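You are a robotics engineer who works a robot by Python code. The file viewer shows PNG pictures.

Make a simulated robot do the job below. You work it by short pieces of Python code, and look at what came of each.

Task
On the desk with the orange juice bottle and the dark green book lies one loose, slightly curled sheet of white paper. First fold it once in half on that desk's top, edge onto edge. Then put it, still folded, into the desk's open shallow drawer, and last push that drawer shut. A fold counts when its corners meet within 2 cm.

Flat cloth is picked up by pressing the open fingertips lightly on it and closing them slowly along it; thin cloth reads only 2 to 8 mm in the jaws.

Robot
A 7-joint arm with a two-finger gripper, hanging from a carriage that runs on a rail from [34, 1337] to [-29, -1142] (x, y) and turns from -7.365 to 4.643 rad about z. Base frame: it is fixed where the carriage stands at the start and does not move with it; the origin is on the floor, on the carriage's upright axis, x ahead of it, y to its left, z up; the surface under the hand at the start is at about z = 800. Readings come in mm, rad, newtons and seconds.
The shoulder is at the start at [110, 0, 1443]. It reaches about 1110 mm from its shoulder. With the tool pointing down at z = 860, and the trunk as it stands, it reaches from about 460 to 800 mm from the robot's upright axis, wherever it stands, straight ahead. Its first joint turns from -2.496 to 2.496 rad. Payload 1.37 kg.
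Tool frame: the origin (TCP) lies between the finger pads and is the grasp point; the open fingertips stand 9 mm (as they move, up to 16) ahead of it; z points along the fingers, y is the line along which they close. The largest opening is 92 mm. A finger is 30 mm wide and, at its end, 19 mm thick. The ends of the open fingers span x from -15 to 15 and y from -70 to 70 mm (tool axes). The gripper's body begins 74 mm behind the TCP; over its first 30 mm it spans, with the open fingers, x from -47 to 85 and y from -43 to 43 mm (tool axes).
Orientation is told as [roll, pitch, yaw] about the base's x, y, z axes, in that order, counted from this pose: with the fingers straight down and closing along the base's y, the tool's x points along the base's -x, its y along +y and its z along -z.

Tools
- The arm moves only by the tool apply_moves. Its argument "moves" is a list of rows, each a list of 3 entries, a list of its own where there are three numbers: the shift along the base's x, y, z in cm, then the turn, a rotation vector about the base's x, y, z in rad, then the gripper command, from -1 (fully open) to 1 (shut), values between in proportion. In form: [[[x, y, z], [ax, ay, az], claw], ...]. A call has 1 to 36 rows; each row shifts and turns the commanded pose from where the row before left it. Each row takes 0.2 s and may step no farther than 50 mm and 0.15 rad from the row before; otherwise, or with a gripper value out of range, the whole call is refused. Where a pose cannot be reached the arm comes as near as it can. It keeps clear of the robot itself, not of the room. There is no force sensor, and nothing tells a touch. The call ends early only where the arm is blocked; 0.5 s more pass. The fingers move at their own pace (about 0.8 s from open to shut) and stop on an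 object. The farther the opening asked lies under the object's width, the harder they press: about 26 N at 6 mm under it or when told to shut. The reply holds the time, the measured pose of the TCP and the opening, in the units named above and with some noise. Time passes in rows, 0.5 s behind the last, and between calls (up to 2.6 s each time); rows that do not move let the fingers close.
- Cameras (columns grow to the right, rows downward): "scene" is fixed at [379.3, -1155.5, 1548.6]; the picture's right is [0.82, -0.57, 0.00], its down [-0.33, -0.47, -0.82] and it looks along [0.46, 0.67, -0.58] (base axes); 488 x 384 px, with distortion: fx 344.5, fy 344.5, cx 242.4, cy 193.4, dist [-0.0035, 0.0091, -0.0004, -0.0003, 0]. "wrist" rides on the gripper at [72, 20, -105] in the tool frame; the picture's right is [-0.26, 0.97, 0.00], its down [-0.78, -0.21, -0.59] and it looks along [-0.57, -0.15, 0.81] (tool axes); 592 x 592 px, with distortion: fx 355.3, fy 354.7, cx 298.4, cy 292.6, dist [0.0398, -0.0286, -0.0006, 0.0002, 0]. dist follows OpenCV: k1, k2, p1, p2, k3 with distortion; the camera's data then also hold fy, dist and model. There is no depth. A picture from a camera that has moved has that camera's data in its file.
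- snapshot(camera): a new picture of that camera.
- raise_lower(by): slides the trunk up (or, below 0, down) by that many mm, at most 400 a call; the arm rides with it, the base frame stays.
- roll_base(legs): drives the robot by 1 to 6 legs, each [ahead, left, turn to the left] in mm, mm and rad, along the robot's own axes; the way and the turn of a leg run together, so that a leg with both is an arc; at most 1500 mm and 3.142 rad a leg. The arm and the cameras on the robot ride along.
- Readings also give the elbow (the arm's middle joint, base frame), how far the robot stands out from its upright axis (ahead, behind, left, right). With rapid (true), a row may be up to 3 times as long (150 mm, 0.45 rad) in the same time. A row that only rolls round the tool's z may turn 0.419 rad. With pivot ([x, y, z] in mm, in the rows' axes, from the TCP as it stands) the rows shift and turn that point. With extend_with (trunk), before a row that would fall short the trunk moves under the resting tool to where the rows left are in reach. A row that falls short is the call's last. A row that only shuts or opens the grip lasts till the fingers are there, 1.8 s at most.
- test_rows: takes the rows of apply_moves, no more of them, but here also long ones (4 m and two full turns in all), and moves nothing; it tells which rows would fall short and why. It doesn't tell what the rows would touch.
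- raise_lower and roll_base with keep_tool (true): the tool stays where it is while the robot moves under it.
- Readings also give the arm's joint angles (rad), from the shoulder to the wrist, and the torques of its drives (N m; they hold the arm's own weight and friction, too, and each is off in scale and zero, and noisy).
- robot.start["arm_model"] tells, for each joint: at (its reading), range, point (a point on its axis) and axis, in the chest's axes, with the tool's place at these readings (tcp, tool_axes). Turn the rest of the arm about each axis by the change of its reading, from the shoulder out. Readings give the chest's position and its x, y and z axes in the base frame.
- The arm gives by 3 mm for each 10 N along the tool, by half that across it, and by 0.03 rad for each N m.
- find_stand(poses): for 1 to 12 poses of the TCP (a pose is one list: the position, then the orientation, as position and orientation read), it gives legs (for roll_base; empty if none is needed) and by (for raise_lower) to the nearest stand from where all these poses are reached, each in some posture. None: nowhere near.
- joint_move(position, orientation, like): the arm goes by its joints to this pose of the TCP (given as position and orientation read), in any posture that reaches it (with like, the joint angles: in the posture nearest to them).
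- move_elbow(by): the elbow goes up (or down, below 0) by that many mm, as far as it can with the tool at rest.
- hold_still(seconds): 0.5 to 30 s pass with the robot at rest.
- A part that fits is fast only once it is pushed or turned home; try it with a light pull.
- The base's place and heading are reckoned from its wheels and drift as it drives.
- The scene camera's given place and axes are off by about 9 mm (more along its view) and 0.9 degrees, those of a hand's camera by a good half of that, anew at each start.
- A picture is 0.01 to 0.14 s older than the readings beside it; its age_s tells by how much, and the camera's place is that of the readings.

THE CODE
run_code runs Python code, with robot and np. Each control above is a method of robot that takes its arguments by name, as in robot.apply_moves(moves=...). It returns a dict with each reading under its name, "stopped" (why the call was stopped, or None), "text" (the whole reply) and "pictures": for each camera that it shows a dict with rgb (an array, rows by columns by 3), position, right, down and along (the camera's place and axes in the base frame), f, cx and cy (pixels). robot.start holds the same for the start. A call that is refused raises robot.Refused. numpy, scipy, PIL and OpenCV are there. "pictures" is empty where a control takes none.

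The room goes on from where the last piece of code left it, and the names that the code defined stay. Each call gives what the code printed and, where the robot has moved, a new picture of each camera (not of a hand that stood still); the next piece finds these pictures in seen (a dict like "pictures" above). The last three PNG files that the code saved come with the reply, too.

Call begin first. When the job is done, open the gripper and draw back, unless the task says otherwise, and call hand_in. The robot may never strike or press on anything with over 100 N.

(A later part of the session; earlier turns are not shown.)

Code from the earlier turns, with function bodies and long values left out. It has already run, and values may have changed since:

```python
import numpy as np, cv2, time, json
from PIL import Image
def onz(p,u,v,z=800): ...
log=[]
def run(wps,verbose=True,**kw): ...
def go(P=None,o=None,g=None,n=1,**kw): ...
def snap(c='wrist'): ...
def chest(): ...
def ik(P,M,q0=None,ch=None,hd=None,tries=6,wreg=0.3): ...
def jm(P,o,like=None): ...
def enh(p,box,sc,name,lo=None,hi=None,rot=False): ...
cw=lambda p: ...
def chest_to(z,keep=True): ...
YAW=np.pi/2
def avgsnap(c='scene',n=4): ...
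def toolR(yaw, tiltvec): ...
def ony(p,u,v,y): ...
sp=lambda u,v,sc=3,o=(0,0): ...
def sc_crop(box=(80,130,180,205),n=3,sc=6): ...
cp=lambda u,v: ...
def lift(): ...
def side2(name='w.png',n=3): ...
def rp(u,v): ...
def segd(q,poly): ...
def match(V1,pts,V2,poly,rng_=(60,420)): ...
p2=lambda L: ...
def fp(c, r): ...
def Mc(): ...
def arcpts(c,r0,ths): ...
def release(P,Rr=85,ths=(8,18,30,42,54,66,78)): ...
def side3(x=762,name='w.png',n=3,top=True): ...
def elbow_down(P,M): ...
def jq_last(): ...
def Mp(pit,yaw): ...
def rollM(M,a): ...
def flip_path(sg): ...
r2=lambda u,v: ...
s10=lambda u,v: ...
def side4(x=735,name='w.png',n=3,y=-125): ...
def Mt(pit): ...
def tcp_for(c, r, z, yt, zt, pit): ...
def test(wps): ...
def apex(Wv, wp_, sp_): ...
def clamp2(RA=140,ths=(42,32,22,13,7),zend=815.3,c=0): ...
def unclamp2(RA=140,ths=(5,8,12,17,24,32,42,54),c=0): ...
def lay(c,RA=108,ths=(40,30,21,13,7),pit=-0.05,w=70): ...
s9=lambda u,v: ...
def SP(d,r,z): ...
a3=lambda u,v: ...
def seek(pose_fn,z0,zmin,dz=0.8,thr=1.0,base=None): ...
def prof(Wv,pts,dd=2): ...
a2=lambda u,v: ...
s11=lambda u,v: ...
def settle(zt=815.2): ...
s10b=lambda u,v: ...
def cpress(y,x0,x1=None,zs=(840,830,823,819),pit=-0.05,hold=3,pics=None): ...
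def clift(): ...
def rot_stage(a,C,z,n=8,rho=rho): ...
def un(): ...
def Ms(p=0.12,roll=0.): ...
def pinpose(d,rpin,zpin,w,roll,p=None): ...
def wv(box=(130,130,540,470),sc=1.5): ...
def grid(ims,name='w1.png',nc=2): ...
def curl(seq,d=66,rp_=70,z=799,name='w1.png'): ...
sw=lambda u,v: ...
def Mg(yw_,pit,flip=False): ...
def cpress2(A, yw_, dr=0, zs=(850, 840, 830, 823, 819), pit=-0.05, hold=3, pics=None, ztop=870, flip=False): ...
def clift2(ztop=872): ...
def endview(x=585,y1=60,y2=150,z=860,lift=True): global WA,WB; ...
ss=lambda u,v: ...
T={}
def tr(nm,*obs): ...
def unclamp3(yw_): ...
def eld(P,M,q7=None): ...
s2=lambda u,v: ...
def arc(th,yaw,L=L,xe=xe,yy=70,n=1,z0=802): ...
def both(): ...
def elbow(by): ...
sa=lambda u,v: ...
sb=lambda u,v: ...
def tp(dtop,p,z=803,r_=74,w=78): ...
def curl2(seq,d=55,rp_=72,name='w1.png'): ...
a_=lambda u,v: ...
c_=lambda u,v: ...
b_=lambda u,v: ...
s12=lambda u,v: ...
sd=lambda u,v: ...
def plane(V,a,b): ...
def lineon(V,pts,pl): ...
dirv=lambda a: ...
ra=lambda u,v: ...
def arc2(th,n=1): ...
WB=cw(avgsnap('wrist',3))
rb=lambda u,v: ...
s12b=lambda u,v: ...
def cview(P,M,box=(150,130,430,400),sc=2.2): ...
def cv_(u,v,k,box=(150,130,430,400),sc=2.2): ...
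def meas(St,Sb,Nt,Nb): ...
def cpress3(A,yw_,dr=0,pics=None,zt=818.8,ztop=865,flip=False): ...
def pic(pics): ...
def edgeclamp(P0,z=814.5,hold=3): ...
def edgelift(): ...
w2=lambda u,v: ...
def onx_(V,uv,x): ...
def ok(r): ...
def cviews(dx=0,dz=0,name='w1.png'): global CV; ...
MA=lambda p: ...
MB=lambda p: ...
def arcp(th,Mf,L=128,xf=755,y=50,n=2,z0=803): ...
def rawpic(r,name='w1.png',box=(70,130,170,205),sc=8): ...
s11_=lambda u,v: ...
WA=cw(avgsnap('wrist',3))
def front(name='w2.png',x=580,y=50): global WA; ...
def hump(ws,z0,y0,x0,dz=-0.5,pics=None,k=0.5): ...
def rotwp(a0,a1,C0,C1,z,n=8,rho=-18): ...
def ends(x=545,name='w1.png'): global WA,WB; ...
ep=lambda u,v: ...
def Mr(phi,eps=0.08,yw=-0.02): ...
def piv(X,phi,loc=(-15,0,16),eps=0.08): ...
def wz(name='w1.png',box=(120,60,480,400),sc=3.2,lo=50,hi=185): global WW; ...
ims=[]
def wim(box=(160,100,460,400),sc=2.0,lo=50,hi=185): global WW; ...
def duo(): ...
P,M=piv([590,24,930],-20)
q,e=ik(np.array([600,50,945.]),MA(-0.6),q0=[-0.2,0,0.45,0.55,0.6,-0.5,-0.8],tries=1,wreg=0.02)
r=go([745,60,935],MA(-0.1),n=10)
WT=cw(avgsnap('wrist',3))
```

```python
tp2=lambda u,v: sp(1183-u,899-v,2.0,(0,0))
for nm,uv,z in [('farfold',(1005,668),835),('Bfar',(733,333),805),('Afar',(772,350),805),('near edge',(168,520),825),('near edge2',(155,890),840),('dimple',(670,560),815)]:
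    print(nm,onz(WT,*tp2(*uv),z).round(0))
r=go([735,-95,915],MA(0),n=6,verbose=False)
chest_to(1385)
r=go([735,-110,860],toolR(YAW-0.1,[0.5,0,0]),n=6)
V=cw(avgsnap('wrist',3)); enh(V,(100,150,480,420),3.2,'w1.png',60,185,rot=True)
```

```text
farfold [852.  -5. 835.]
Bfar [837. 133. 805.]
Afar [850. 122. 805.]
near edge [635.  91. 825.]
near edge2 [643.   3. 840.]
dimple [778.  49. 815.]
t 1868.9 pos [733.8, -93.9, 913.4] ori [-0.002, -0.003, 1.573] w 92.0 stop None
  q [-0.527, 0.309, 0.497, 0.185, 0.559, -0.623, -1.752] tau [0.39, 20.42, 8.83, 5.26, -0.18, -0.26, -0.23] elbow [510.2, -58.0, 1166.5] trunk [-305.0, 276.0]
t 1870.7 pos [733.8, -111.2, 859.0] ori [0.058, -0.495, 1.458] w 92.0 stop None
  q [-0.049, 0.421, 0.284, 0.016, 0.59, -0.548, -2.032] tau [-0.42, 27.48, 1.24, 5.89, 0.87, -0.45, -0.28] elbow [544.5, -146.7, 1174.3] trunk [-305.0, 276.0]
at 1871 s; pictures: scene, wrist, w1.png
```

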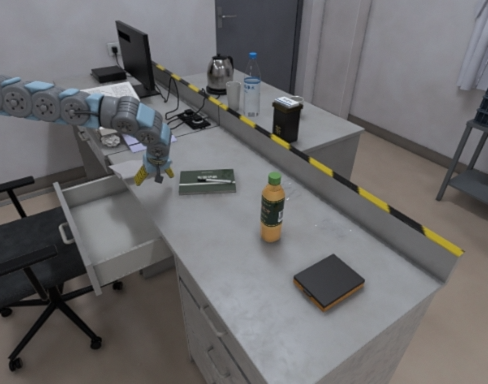

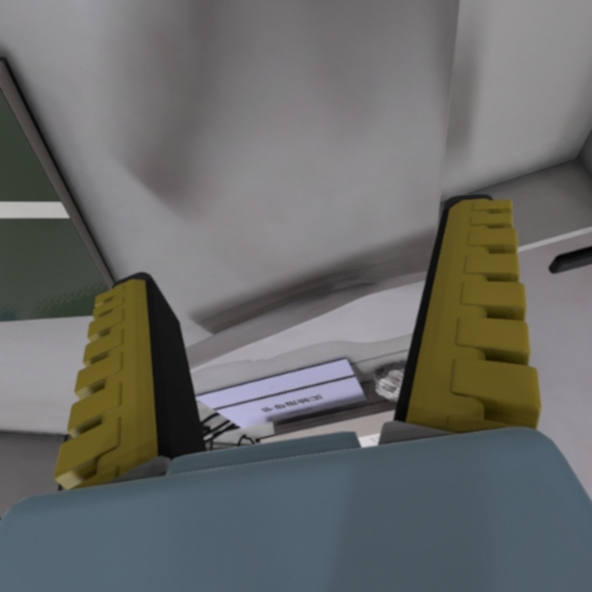

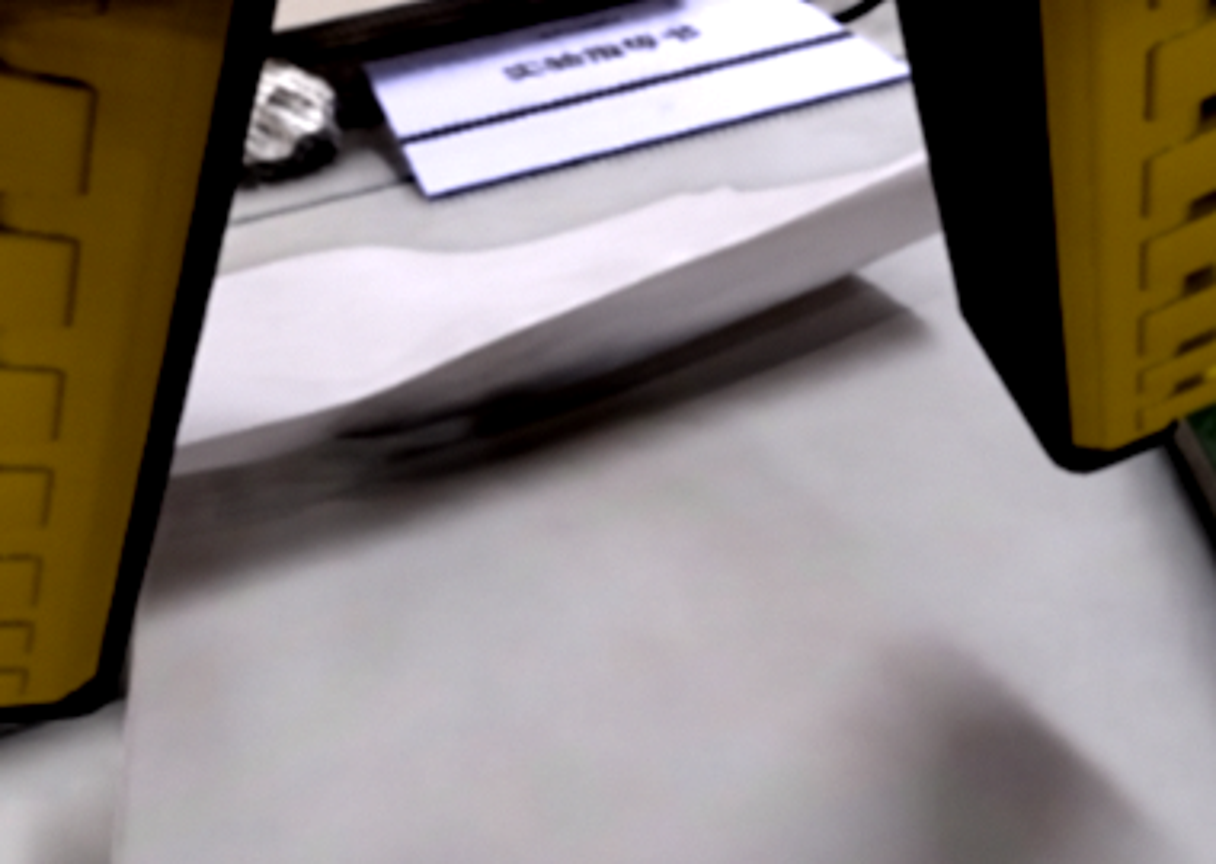

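```python
sv=lambda u,v: sp(1215-u,863-v,3.2,(100,150))
print([ony(V,*sv(*p),-9).round(0) for p in [(178,447),(260,426),(345,405),(450,358),(560,315),(700,255),(830,203),(920,160)]])
print('desk edge',[onz(V,*sv(*p)).round(0) for p in [(132,650),(118,800)]])
print('shadow',[onz(V,*sv(*p)).round(0) for p in [(160,605),(450,480),(925,325),(855,275)]])
print('B edge',[ony(V,*sv(*p),132).round(0) for p in [(220,275),(350,247),(470,251),(680,195)]])
```

```text
[array([677.,  -9., 827.]), array([692.,  -9., 826.]), array([709.,  -9., 825.]), array([732.,  -9., 829.]), array([756.,  -9., 831.]), array([788.,  -9., 835.]), array([819.,  -9., 838.]), array([841.,  -9., 842.])]
desk edge [array([660., -31., 800.]), array([659., -70., 800.])]
shadow [array([664., -19., 800.]), array([726.,  -6., 800.]), array([844.,  -4., 800.]), array([847.,  34., 800.])]
B edge [array([686., 132., 816.]), array([726., 132., 814.]), array([763., 132., 802.]), array([838., 132., 802.])]
at 1871 s; pictures: none, as the robot has not moved
```

```python
r=go([735,-95,905],MA(0),n=6,verbose=False); assert ok(r)
r=go([720,60,905],MA(-0.1),n=6); assert ok(r)
if r['elbow'][2]>1150: elbow(-70)
r=go([767,104,850],MA(0),n=6); assert ok(r)
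pics=[]
t0=r['joint torques']
r=run([([767,104,825],None,None,3),([767,104,816],None,None,3),([767,104,812],None,None,2),(None,None,None,1)]); assert ok(r)
pic(pics); grid(pics,'w1.png',1)
```

```text
t 1874.0 pos [719.5, 61.3, 903.6] ori [-0.102, 0.002, 1.571] w 92.0 stop None
  q [-0.667, 0.22, 0.503, 0.295, 0.784, -0.63, -1.279] tau [0.24, 21.35, 9.26, 6.03, -0.09, 0.2, -0.12] elbow [477.5, -6.8, 1128.7] trunk [-305.0, 276.0]
t 1875.7 pos [766.1, 104.4, 850.3] ori [-0.004, -0.002, 1.57] w 92.0 stop None
  q [-0.632, 0.387, 0.314, 0.072, 0.239, -0.506, -1.538] tau [-1.29, 26.07, 4.29, 6.2, 0.03, -0.05, -0.18] elbow [544.4, 98.2, 1163.6] trunk [-305.0, 276.0]
t 1877.8 pos [766.8, 103.2, 811.3] ori [-0.004, -0.002, 1.57] w 92.0 stop None
  q [-0.496, 0.403, 0.22, 0.028, 0.157, -0.45, -1.522] tau [-1.43, 26.39, 2.17, 5.38, -0.02, 0.0, -0.21] elbow [557.7, 96.7, 1156.8] trunk [-305.0, 276.0]
at 1878 s; pictures: scene, wrist, w1.png
```

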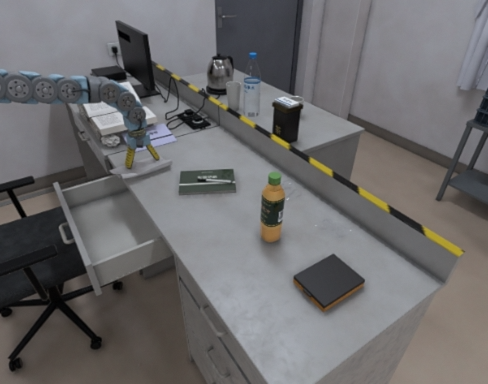

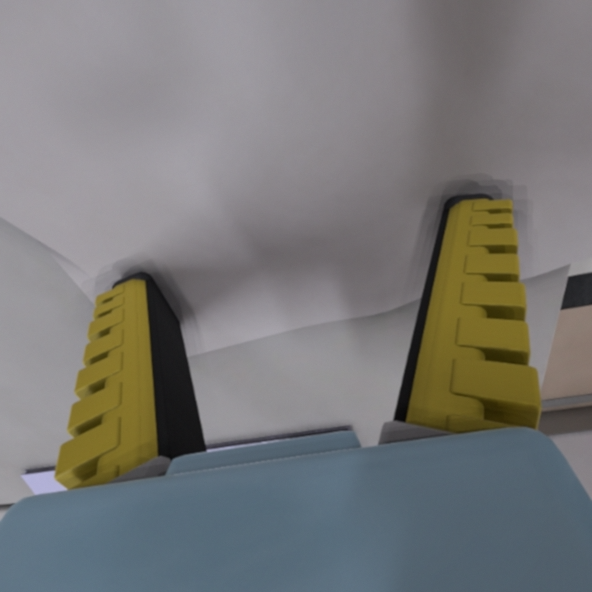

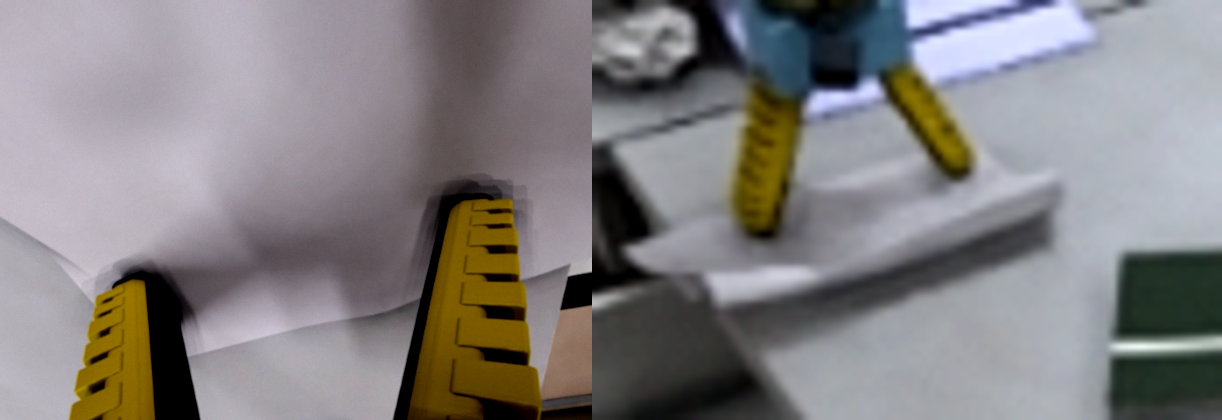

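```python
pics=[]
r=run([([767,104,811.2],None,None,1),([742,104,811.2],None,None,6)]); assert ok(r); pic(pics)
r=run([([717,104,811.2],None,None,6)]); assert ok(r); pic(pics)
r=run([([717,104,817],None,None,3),([717,104,835],None,None,4),([717,104,880],None,None,4)]); assert ok(r); pic(pics)
grid(pics,'w1.png',1)
```

```text
t 1879.6 pos [741.4, 103.3, 811.1] ori [-0.002, -0.003, 1.57] w 92.0 stop None
  q [-0.763, 0.374, 0.382, 0.04, 0.314, -0.466, -1.574] tau [-0.11, 19.16, 3.74, 2.27, -0.15, -0.4, -0.09] elbow [528.3, 104.3, 1146.9] trunk [-305.0, 276.0]
t 1881.3 pos [715.2, 102.7, 810.9] ori [-0.002, 0.0, 1.571] w 92.0 stop None
  q [-0.972, 0.358, 0.499, 0.021, 0.417, -0.463, -1.614] tau [-0.53, 18.56, 6.14, 5.92, -0.24, 0.04, -0.27] elbow [503.5, 111.8, 1151.3] trunk [-305.0, 276.0]
t 1883.8 pos [715.8, 105.3, 876.2] ori [-0.002, 0.0, 1.572] w 92.0 stop None
  q [-1.108, 0.37, 0.599, 0.037, 0.424, -0.513, -1.632] tau [0.59, 15.98, 8.13, 5.6, -0.2, 0.27, -0.15] elbow [498.0, 120.0, 1189.9] trunk [-305.0, 276.0]
at 1884 s; pictures: scene, wrist, w1.png
```

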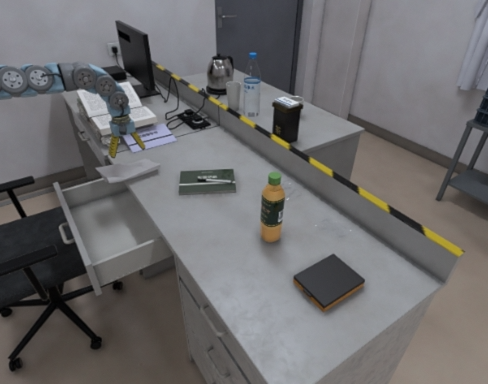

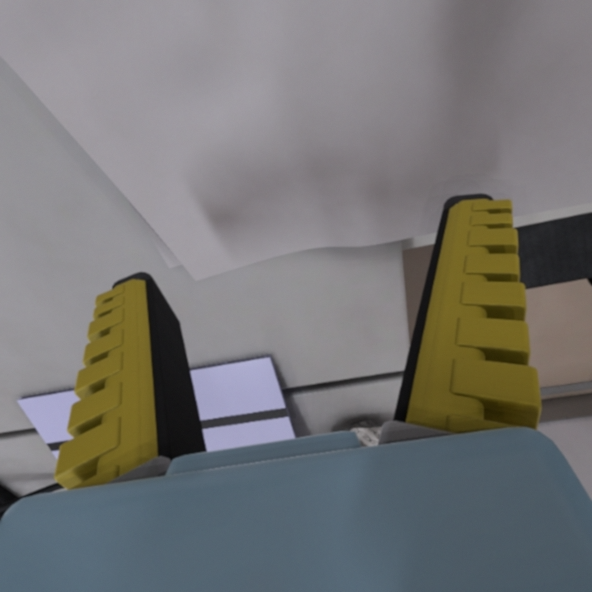

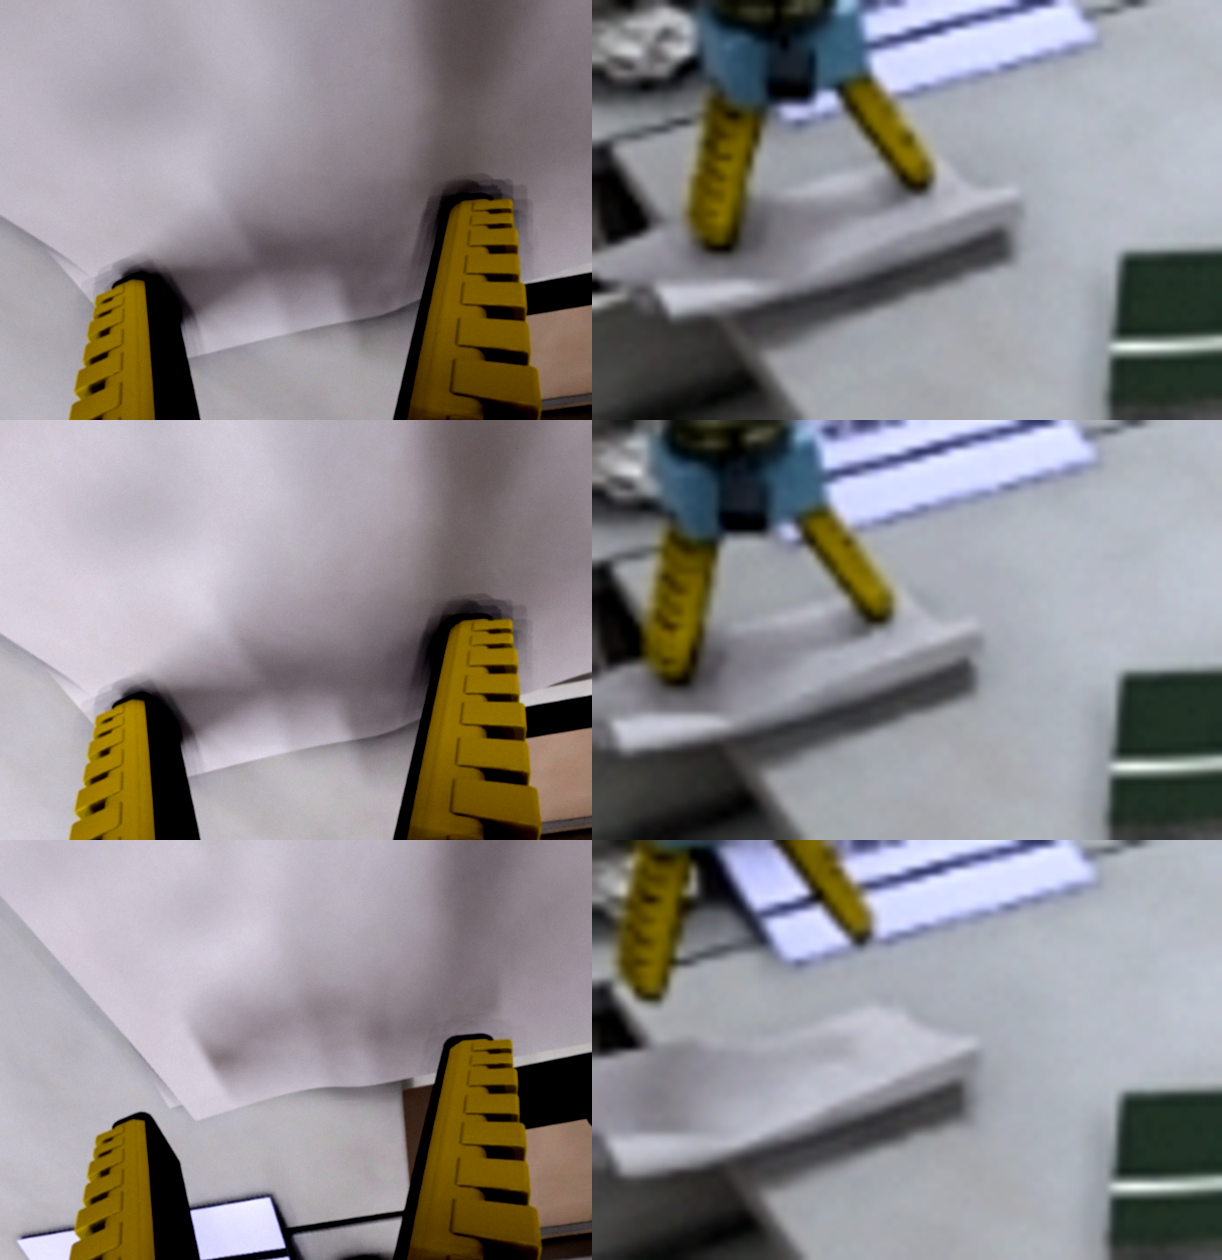

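```python
def tb_(p,zf=820,xf=708,y=8): M=MA(p); return np.array([xf,y,zf])-M@np.array([0,-50,9.]),M
r=go([690,40,900],MA(-0.25),n=6,verbose=False); assert ok(r)
r=elbow(-90)
print(test([(*tb_(-0.15,860),None,1),(*tb_(-0.1,830),None,1),(*tb_(-0.2),None,1),(*tb_(-0.5),None,1)]))
```

```text
t 1887.3 pos [690.7, 38.7, 898.2] ori [-0.251, 0.002, 1.57] w 92.0 stop None
  q [-0.606, 0.134, 0.635, 0.379, 1.115, -0.581, -1.061] tau [-0.77, 18.82, 11.14, 2.47, -0.43, 0.42, -0.22] elbow [429.3, -70.5, 1116.5] trunk [-284.0, 297.0]
every row is in reach
True
at 1887 s; pictures: scene, wrist
```

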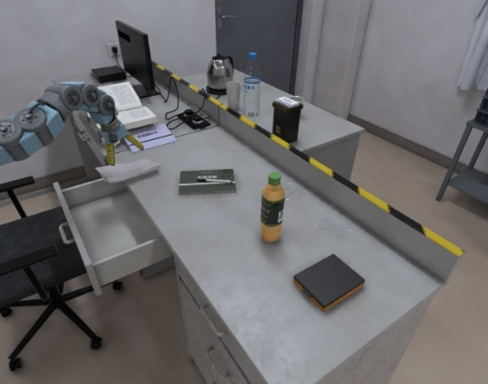

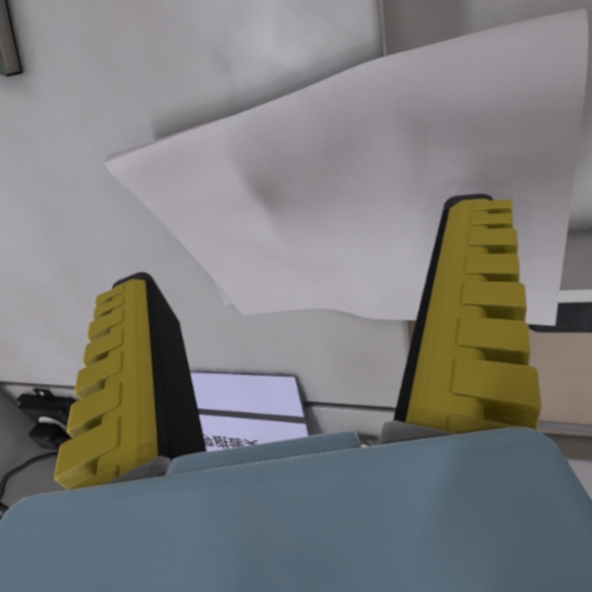

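```python
chest_to(1410)
assert test([(*tb_(-0.03,860),None,1),(*tb_(-0.03,822),None,1),(*tb_(-0.2),None,1),(*tb_(-0.5),None,1)])
pics=[]
def pic2(pics):
    W=snap('wrist'); im=np.clip((W['rgb'][0:420,0:592].astype(float)-60)/125,0,1)*255
    pics.append(np.hstack([im.astype(np.uint8),sc_crop(box=(80,140,170,200),n=2,sc=7)]))
r=run([(*tb_(-0.03,860),None,5)]); assert ok(r)
r=run([(*tb_(-0.03,835),None,4)]); assert ok(r); pic2(pics)
r=run([(*tb_(-0.03,822),None,4)]); assert ok(r); pic2(pics)
r=run([(*tb_(-0.18,820),None,5)]); assert ok(r); pic2(pics)
grid(pics,'w1.png',1)
```

```text
t 1888.6 pos [690.6, 38.8, 898.3] ori [-0.252, 0.001, 1.57] w 92.0 stop None
  q [-0.623, 0.12, 0.597, 0.363, 1.035, -0.555, -1.086] tau [0.68, 17.43, 11.2, 2.47, -0.31, 0.44, -0.18] elbow [423.6, -66.4, 1129.1] trunk [-326.0, 255.0]
every row is in reach
t 1890.3 pos [658.1, 7.8, 866.3] ori [-0.032, 0.002, 1.571] w 92.0 stop None
  q [-0.634, 0.141, 0.602, 0.321, 1.087, -0.616, -1.222] tau [-0.71, 17.44, 11.72, 3.69, -0.24, 0.09, -0.27] elbow [435.4, -72.1, 1118.1] trunk [-304.0, 277.0]
t 1891.5 pos [657.7, 8.4, 841.9] ori [-0.032, 0.002, 1.571] w 92.0 stop None
  q [-0.653, 0.134, 0.583, 0.309, 1.049, -0.599, -1.243] tau [-1.19, 16.9, 12.71, 4.46, -0.2, 0.22, -0.11] elbow [433.9, -65.9, 1100.2] trunk [-312.0, 269.0]
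t 1892.8 pos [660.0, 7.3, 827.5] ori [-0.032, 0.0, 1.573] w 92.0 stop None
  q [-0.667, 0.134, 0.571, 0.297, 1.023, -0.588, -1.262] tau [0.1, 15.42, 13.07, 1.69, -0.06, -0.07, -0.22] elbow [436.1, -61.4, 1091.2] trunk [-304.0, 277.0]
t 1894.7 pos [658.7, 8.5, 818.7] ori [-0.177, 0.001, 1.569] w 92.0 stop None
  q [-0.49, 0.101, 0.508, 0.375, 0.925, -0.559, -1.152] tau [0.27, 17.34, 9.61, 4.39, -0.19, 0.36, -0.15] elbow [404.4, -83.9, 1067.0] trunk [-304.0, 277.0]
at 1895 s; pictures: scene, wrist, w1.png
```

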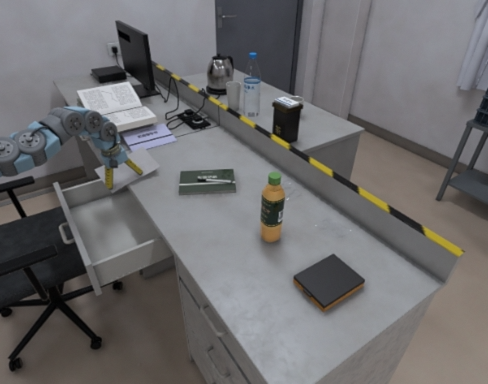

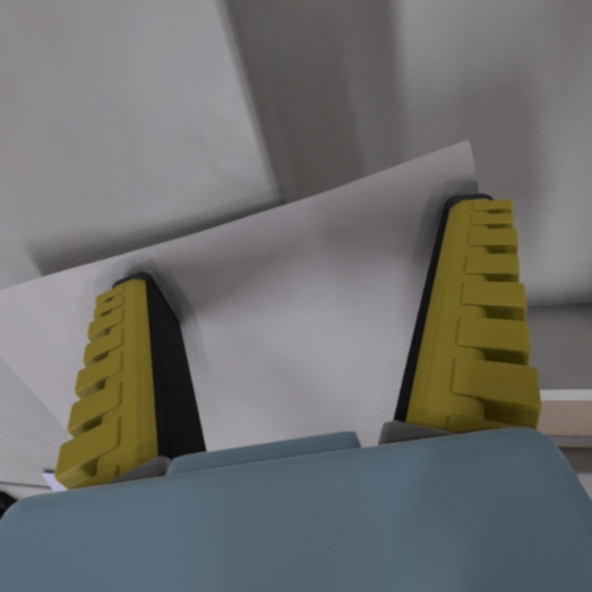

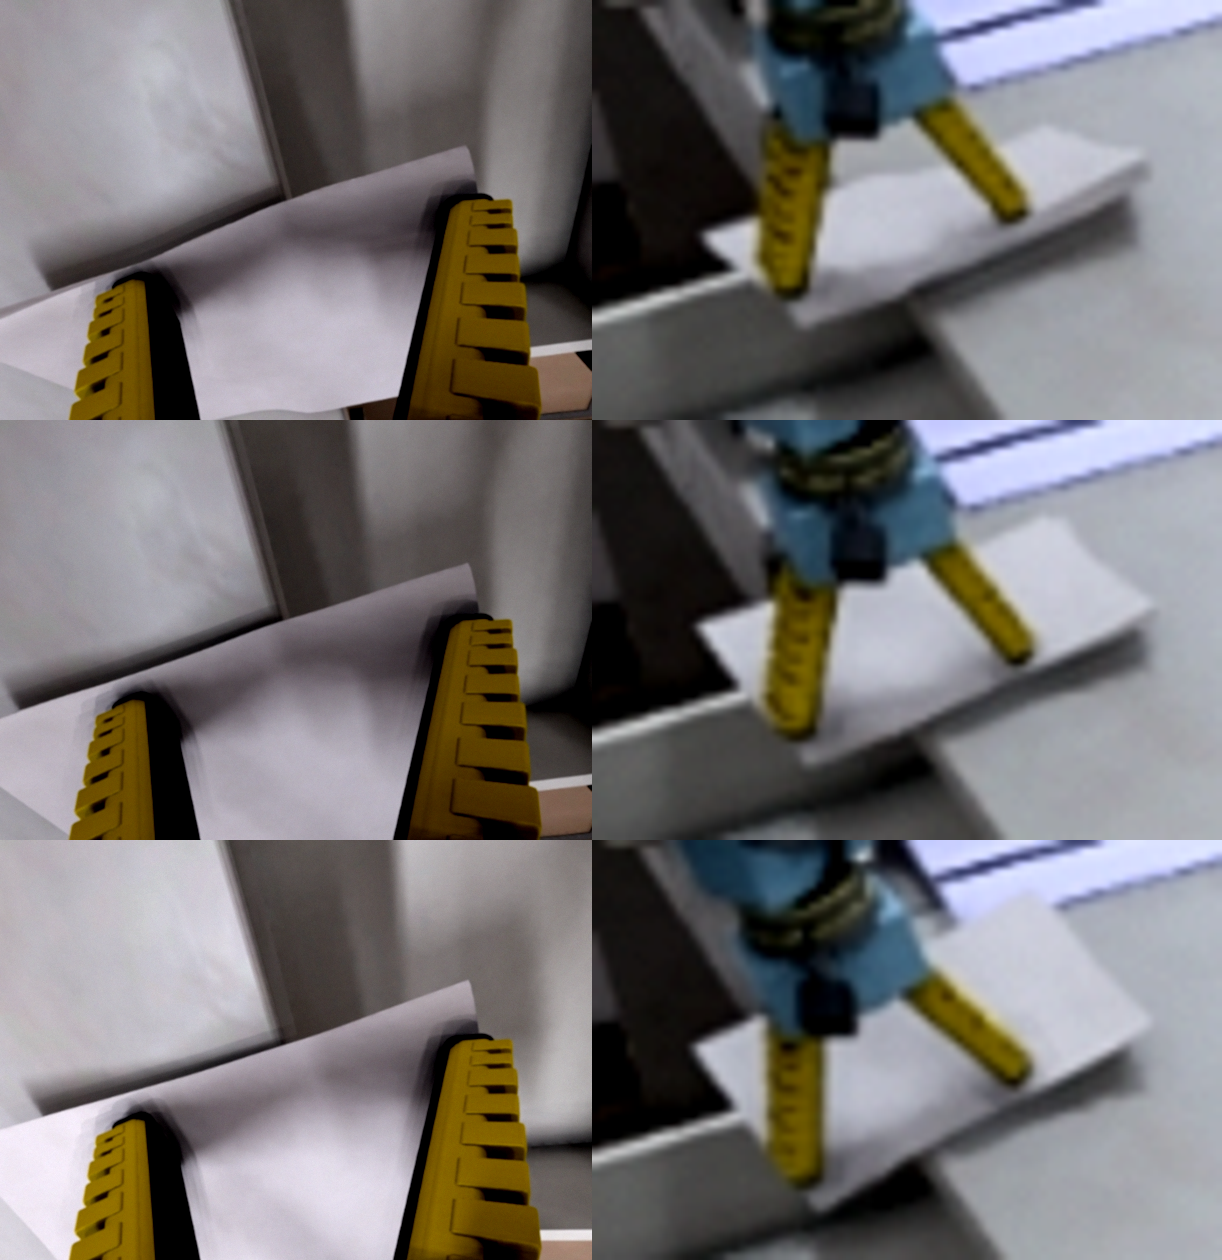

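```python
pics=[]
r=run([(*tb_(-0.25,817,706),None,4)]); assert ok(r); pic2(pics)
r=run([(*tb_(-0.35,815,706),None,4)]); assert ok(r); pic2(pics)
grid(pics,'w1.png',1)
```

```text
t 1896.6 pos [655.1, 8.3, 813.4] ori [-0.251, 0.001, 1.571] w 92.0 stop None
  q [-0.475, 0.079, 0.515, 0.394, 0.915, -0.529, -1.103] tau [0.01, 15.93, 9.03, 3.46, -0.27, 0.28, -0.23] elbow [385.6, -91.0, 1056.8] trunk [-304.0, 277.0]
t 1898.2 pos [656.1, 8.0, 805.1] ori [-0.348, -0.003, 1.568] w 92.0 stop None
  q [-0.468, 0.052, 0.522, 0.41, 0.881, -0.485, -1.045] tau [-0.19, 14.98, 8.21, 3.45, -0.47, 0.42, -0.28] elbow [369.0, -101.5, 1048.8] trunk [-304.0, 277.0]
at 1898 s; pictures: scene, wrist, w1.png
```

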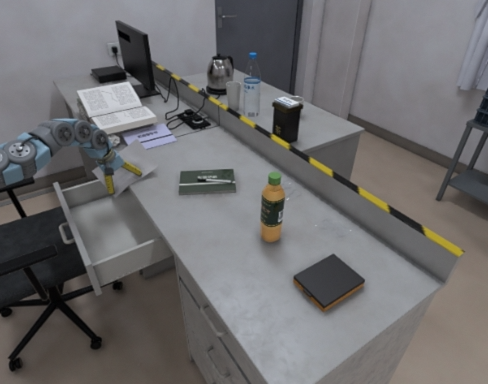

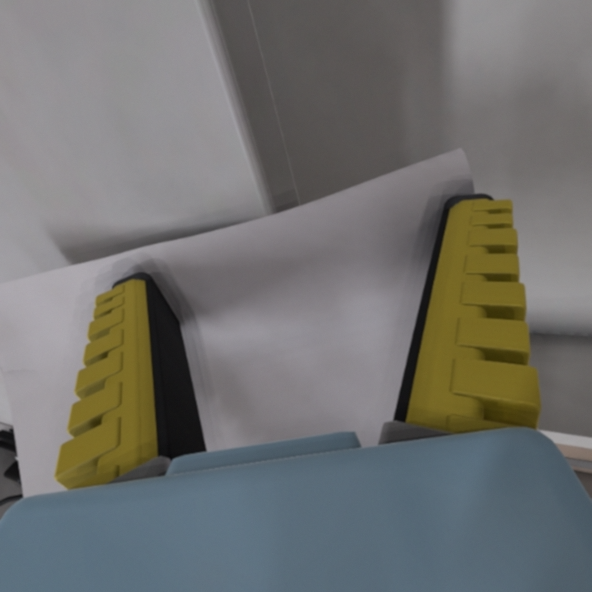

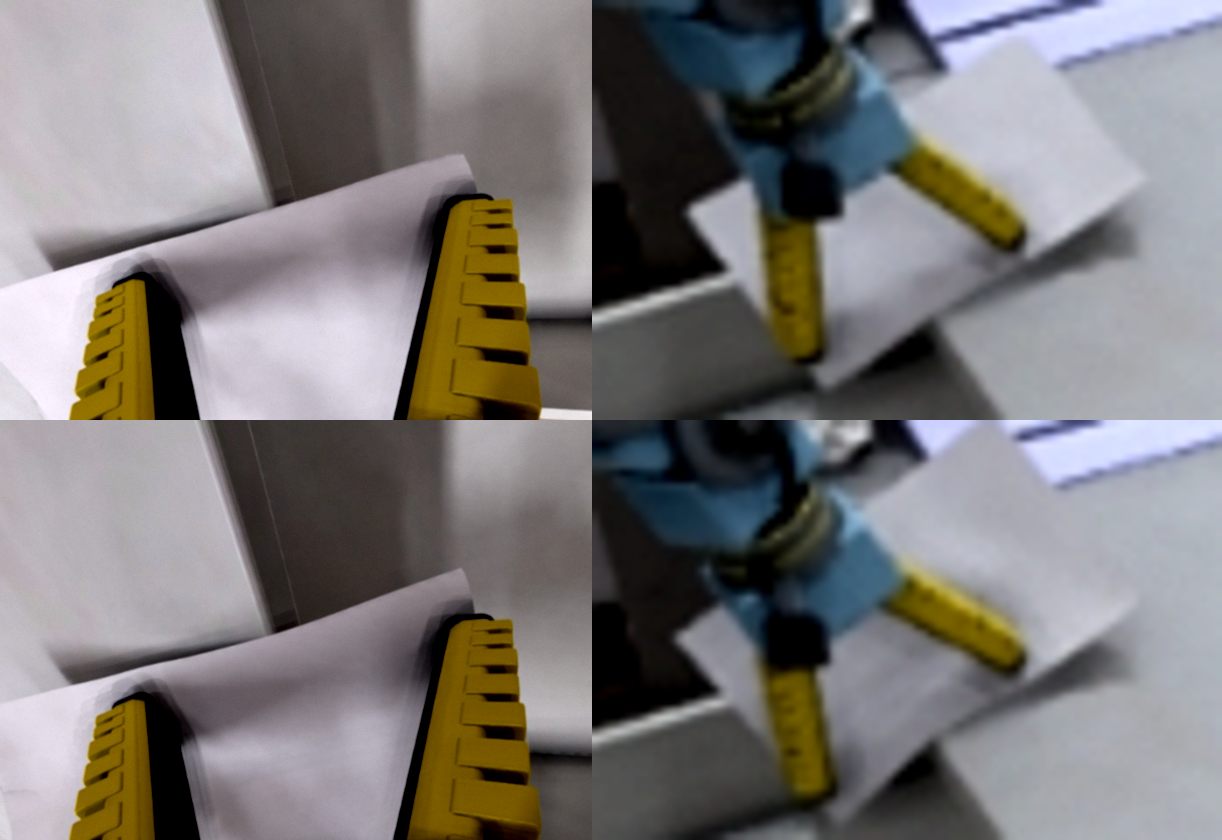

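```python
pics=[]
r=run([(*tb_(-0.25,817,706),None,4),(*tb_(-0.12,821),None,5),(*tb_(-0.03,826),None,4),(*tb_(-0.03,845),None,5),(*tb_(-0.05,880),None,5),(None,None,None,2)]); assert ok(r); pic2(pics)
grid(pics,'w.png',1)
r=go([660,20,935],MA(-0.3),n=5,verbose=False)
r=go([560,50,935],Mp(-0.5,0),n=14); assert ok(r)
chest_to(1450)
ends(490)
```

```text
t 1903.3 pos [657.4, 7.0, 885.6] ori [-0.045, 0.0, 1.57] w 92.0 stop None
  q [-0.436, 0.162, 0.503, 0.38, 0.965, -0.663, -1.187] tau [-1.26, 20.42, 8.5, 3.96, -0.14, 0.04, -0.21] elbow [438.9, -80.4, 1106.8] trunk [-304.0, 277.0]
!! time: 1907.8
position: [569.0, 46.3, 935.8]
orientation: [-0.04, -0.473, 0.119]
width: 92.0
joint angles: [-0.049, 0.058, 0.628, 0.639, 1.14, -0.553, 0.859]
joint torques: [0.62, 15.67, 0.58, 1.15, -0.77, 0.51, -0.14]
elbow: [324.1, -140.5, 1133.4]
out of reach, approached as far as the arm can: row 14 (row 14: joint 3, 4 at its end (1 is at the shoulder); short by 9.0 mm and 0.105 rad)
joints allow a turn about the tool's z of: [2.094, -3.84]
trunk travel left (down, up): [-312.0, 269.0]
robot x, y, heading: [4.7, -3.5, -0.001]
stands out: [594.0, 140.0, 118.0, 244.0]
chest position: [-0.5, -0.8, 1396.9]
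chest axes: [[1.0, 0.0, -0.0001], [0.0, 1.0, 0.0], [0.0001, 0.0, 1.0]]
Traceback (most recent call last):
  File "code330", line 5, in <module>
    r=go([560,50,935],Mp(-0.5,0),n=14); assert ok(r)
                                               ~~^^^
AssertionError
at 1908 s; pictures: scene, wrist, w.png
```

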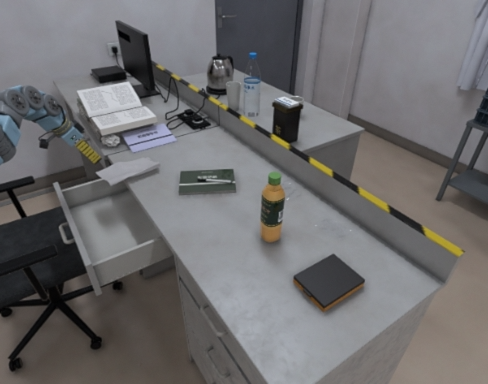

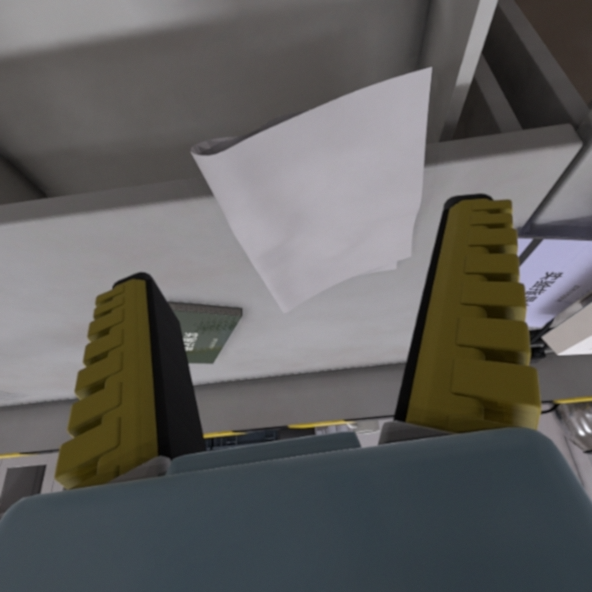

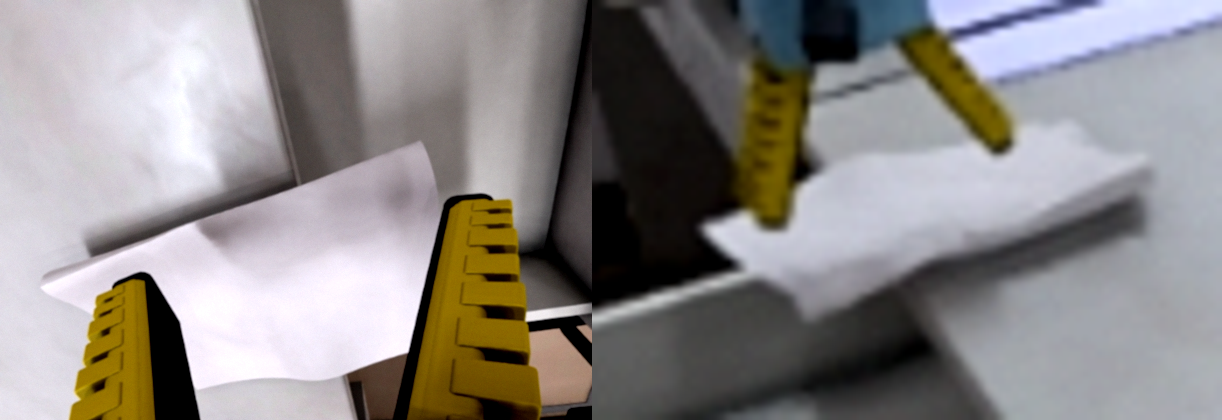

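```python
chest_to(1455)
r=go([530,50,910],Mp(-0.55,0),n=5); assert ok(r)
def ends(x=545,name='w1.png',y=55):
    global WA,WB
    go([x,y,850],Mp(-0.8,0.0),n=6,verbose=False)
    WA=cw(avgsnap('wrist',3)); enh(WA,(130,150,450,400),3.8,name,60,185,rot=True)
    go([x+20,y+10,895],Mp(-0.5,0.0),n=6,verbose=False)
    WB=cw(avgsnap('wrist',3)); enh(WB,(130,150,450,400),3.8,'w2.png',60,185,rot=True)
print(test([([490,55,855],Mp(-0.8,0),None,1),([510,65,895],Mp(-0.5,0),None,1)]))
ends(490)
```

```text
t 1909.4 pos [569.0, 46.1, 935.3] ori [-0.041, -0.472, 0.123] w 92.0 stop None
  q [-0.19, 0.003, 0.632, 0.593, 0.984, -0.503, 0.824] tau [0.18, 15.71, 2.75, 1.78, -0.78, 0.55, -0.13] elbow [311.1, -134.0, 1157.6] trunk [-370.0, 211.0]
t 1910.9 pos [531.6, 49.4, 909.7] ori [-0.002, -0.552, 0.004] w 92.0 stop None
  q [-0.136, -0.059, 0.511, 0.628, 0.644, -0.517, 0.883] tau [0.27, 11.48, 1.05, 4.51, -0.89, 0.48, -0.25] elbow [251.1, -121.7, 1098.3] trunk [-370.0, 211.0]
every row is in reach
True
at 1914 s; pictures: scene, wrist, w1.png, w2.png
```

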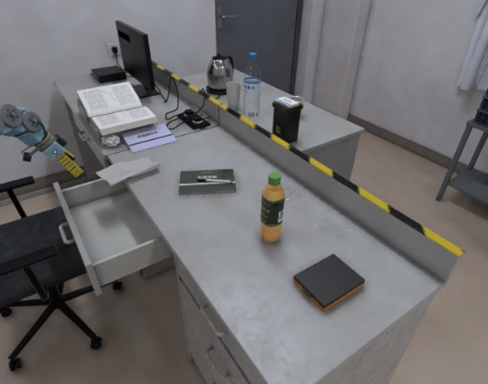

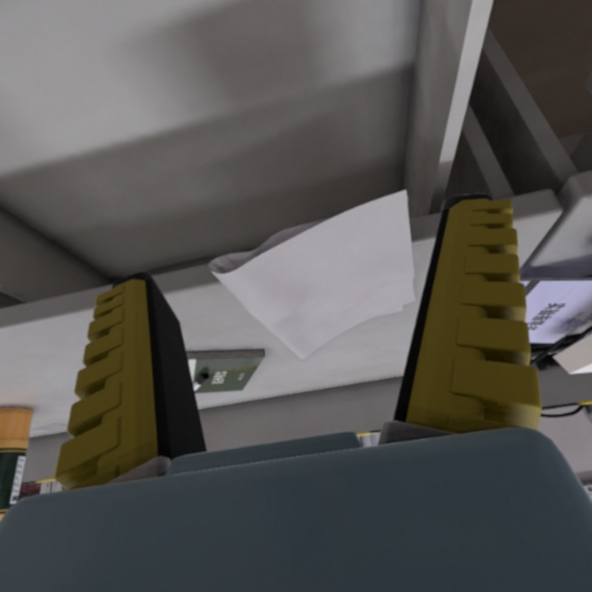

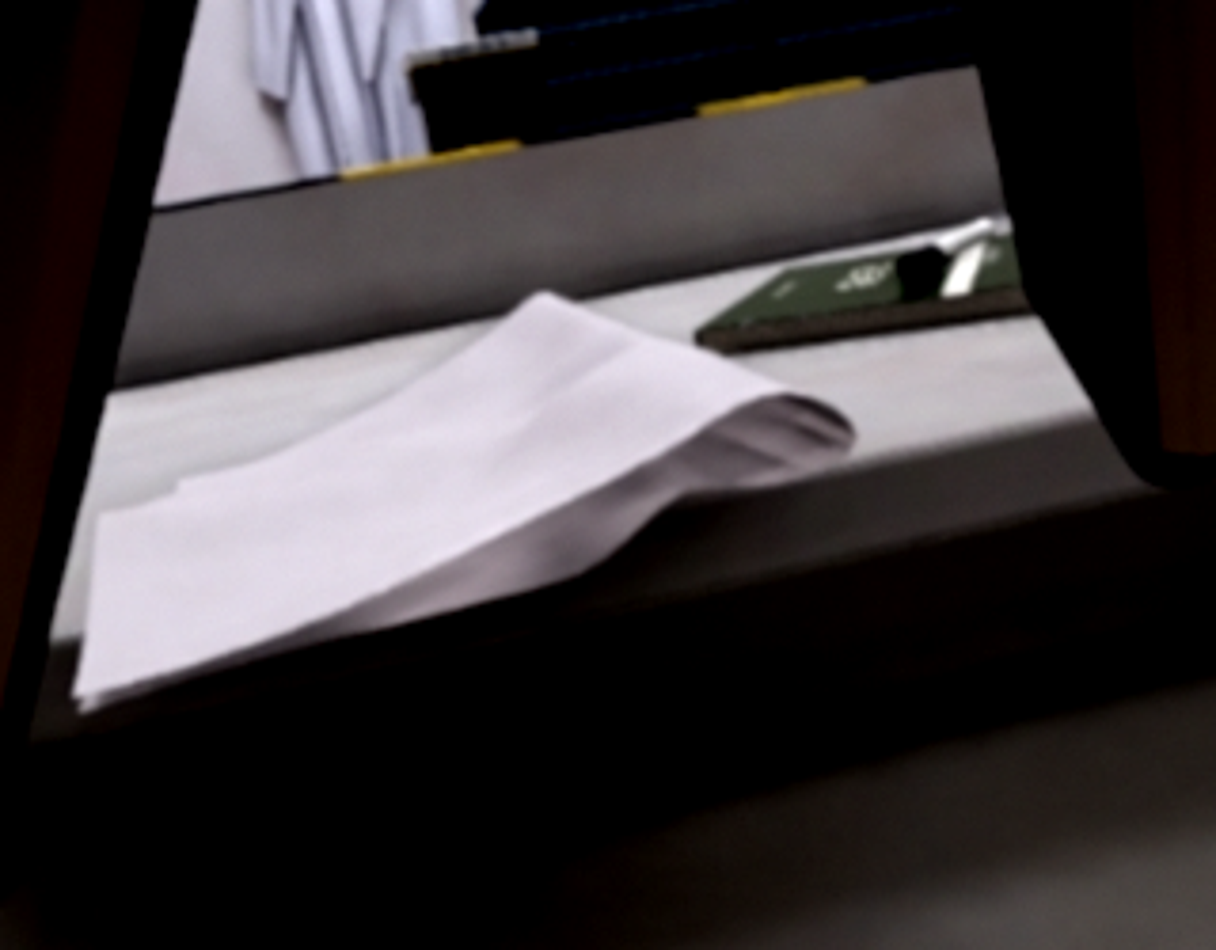

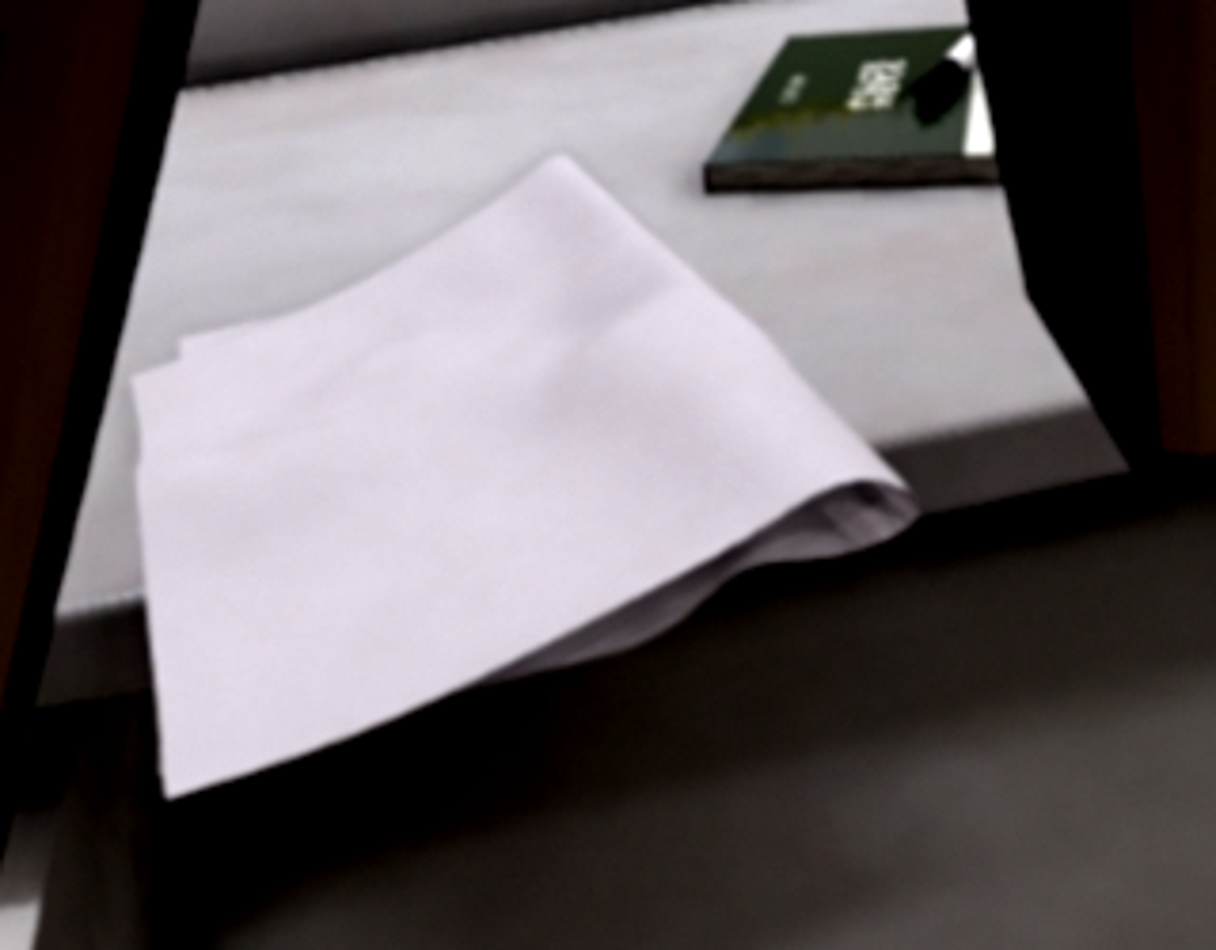

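```python
for nm,a,b in [('Bn',(74,696),(166,800)),('Bf',(98,516),(131,377)),('Af',(178,481),(182,339)),('tip',(857,436),(921,512)),('far',(543,291),(559,153))]:
    tr(nm,(WA,*ep(*a)),(WB,*ep(*b)))
print('An if z=798/800/802',[onz(WA,*ep(80,712),z).round(0) for z in (797,800,803)])
d=T['Bf']-T['Af']; print('far',d.round(1),np.linalg.norm(d))
print(chest(),log[-1]['elbow'])
```

```text
Bn [582.2 129.8 807.7] [0.2, 0.2]
Bf [782.3 154.4 802. ] [4.4, 4.4]
Af [804.4 136.5 803.2] [0.6, 0.6]
tip [599.8 -11.3 816.4] [0.1, 0.1]
far [804.5  10.5 839.4] [0.1, 0.1]
An if z=798/800/802 [array([608., 136., 797.]), array([598., 133., 800.]), array([589., 131., 803.])]
far [-22.1  17.9  -1.2] 28.439304293188325
[  -0.5   -0.2 1454.4] [239.7, -104.4, 1081.8]
at 1914 s; pictures: none, as the robot has not moved
```

```python
print([onz(WB,*ep(*p),803).round(1) for p in [(131,377),(182,339)]])
r=go([560,65,935],Mp(-0.5,0),n=4,verbose=False)
r=go([700,110,935],Mp(-0.35,0),n=8,verbose=False); assert ok(r)
chest_to(1400)
def topv(P,M,box=(130,60,450,380),sc=1.9):
    r=go(P,M,n=6,verbose=False); assert ok(r)
    W=cw(avgsnap('wrist',3)); im=np.clip((W['rgb'][box[1]:box[3],box[0]:box[2]].astype(float)-100)/90,0,1)*255
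    return W,np.array(Image.fromarray(im.astype(np.uint8)).resize((int(im.shape[1]*sc),int(im.shape[0]*sc)),Image.BICUBIC).rotate(180))
tv=lambda u,v,k: sp(607-(u-608*k),607-v,1.9,(130,60))
V1,i1=topv([760,130,880],Mp(-0.3,0)); V2,i2=topv([780,120,880],Mp(-0.2,0.9))
grid([i1,i2],'w1.png')
```

```text
[array([782. , 149.9, 803. ]), array([805.1, 136. , 803. ])]
t 1919.0 pos [701.3, 110.4, 934.8] ori [-0.006, -0.352, 0.002] w 92.0 stop None
  q [-0.51, 0.155, 0.426, 0.44, 0.705, -0.625, 0.579] tau [-1.1, 20.32, 6.24, 5.26, -0.54, 0.24, -0.16] elbow [435.5, -12.4, 1104.1] trunk [-316.0, 265.0]
at 1922 s; pictures: scene, wrist, w1.png
```

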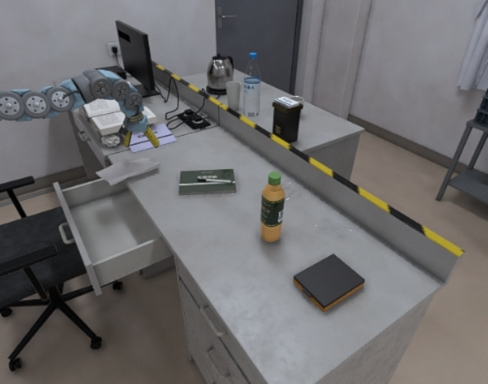

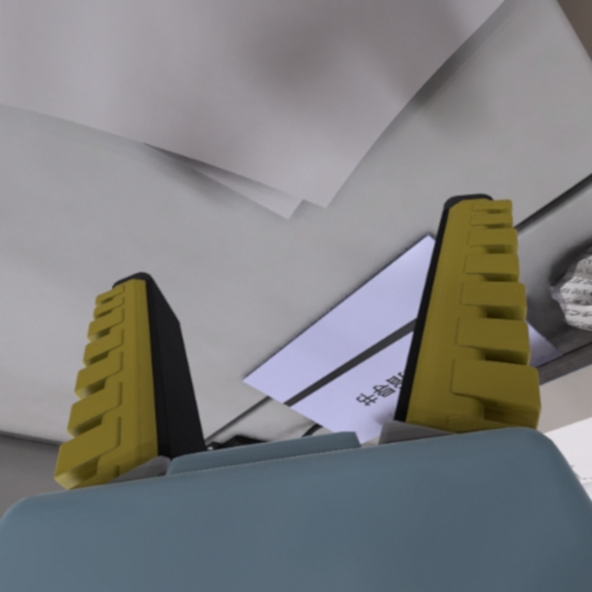

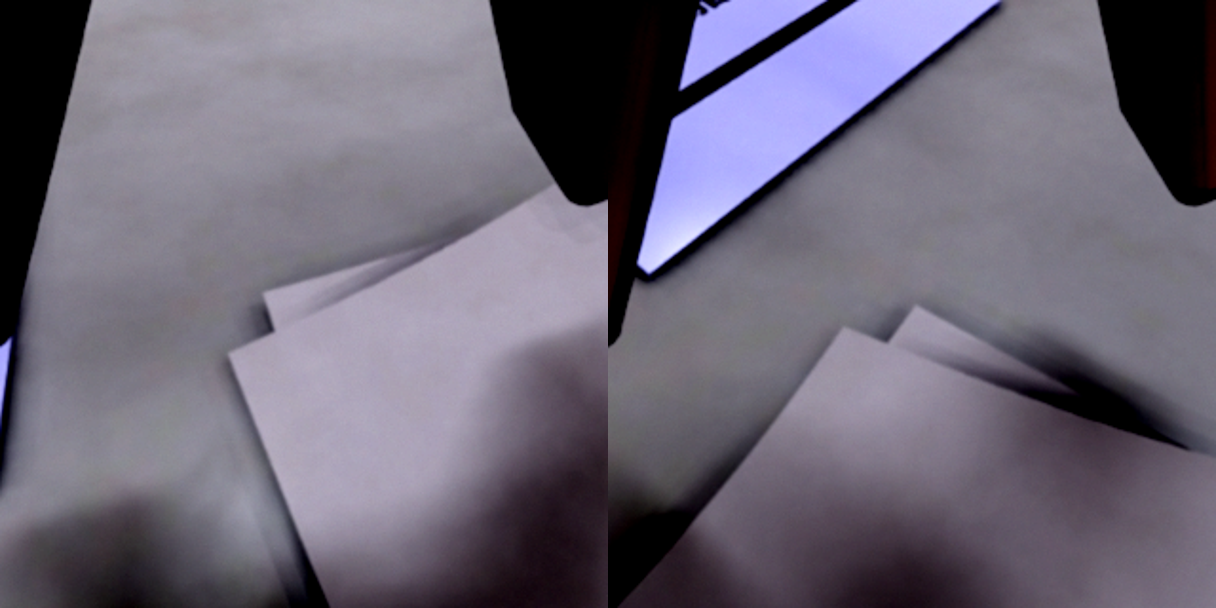

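```python
tr('Bf',(V1,*tv(228,354,0)),(V2,*tv(843,326,1))); tr('Af',(V1,*tv(263,292,0)),(V2,*tv(917,305,1)))
d=T['Bf']-T['Af']; print('far',d.round(1),np.linalg.norm(d))
V3,i3=topv([720,90,960],Mp(-0.15,0),box=(0,0,592,420),sc=2.0)
Image.fromarray(i3).save('w1.png')
```

```text
Bf [785.2 148.3 800.8] [0.3, 0.3]
Af [802.4 133.8 803.2] [0.4, 0.4]
far [-17.3  14.5  -2.4] 22.645711457035613
at 1924 s; pictures: scene, wrist, w1.png
```

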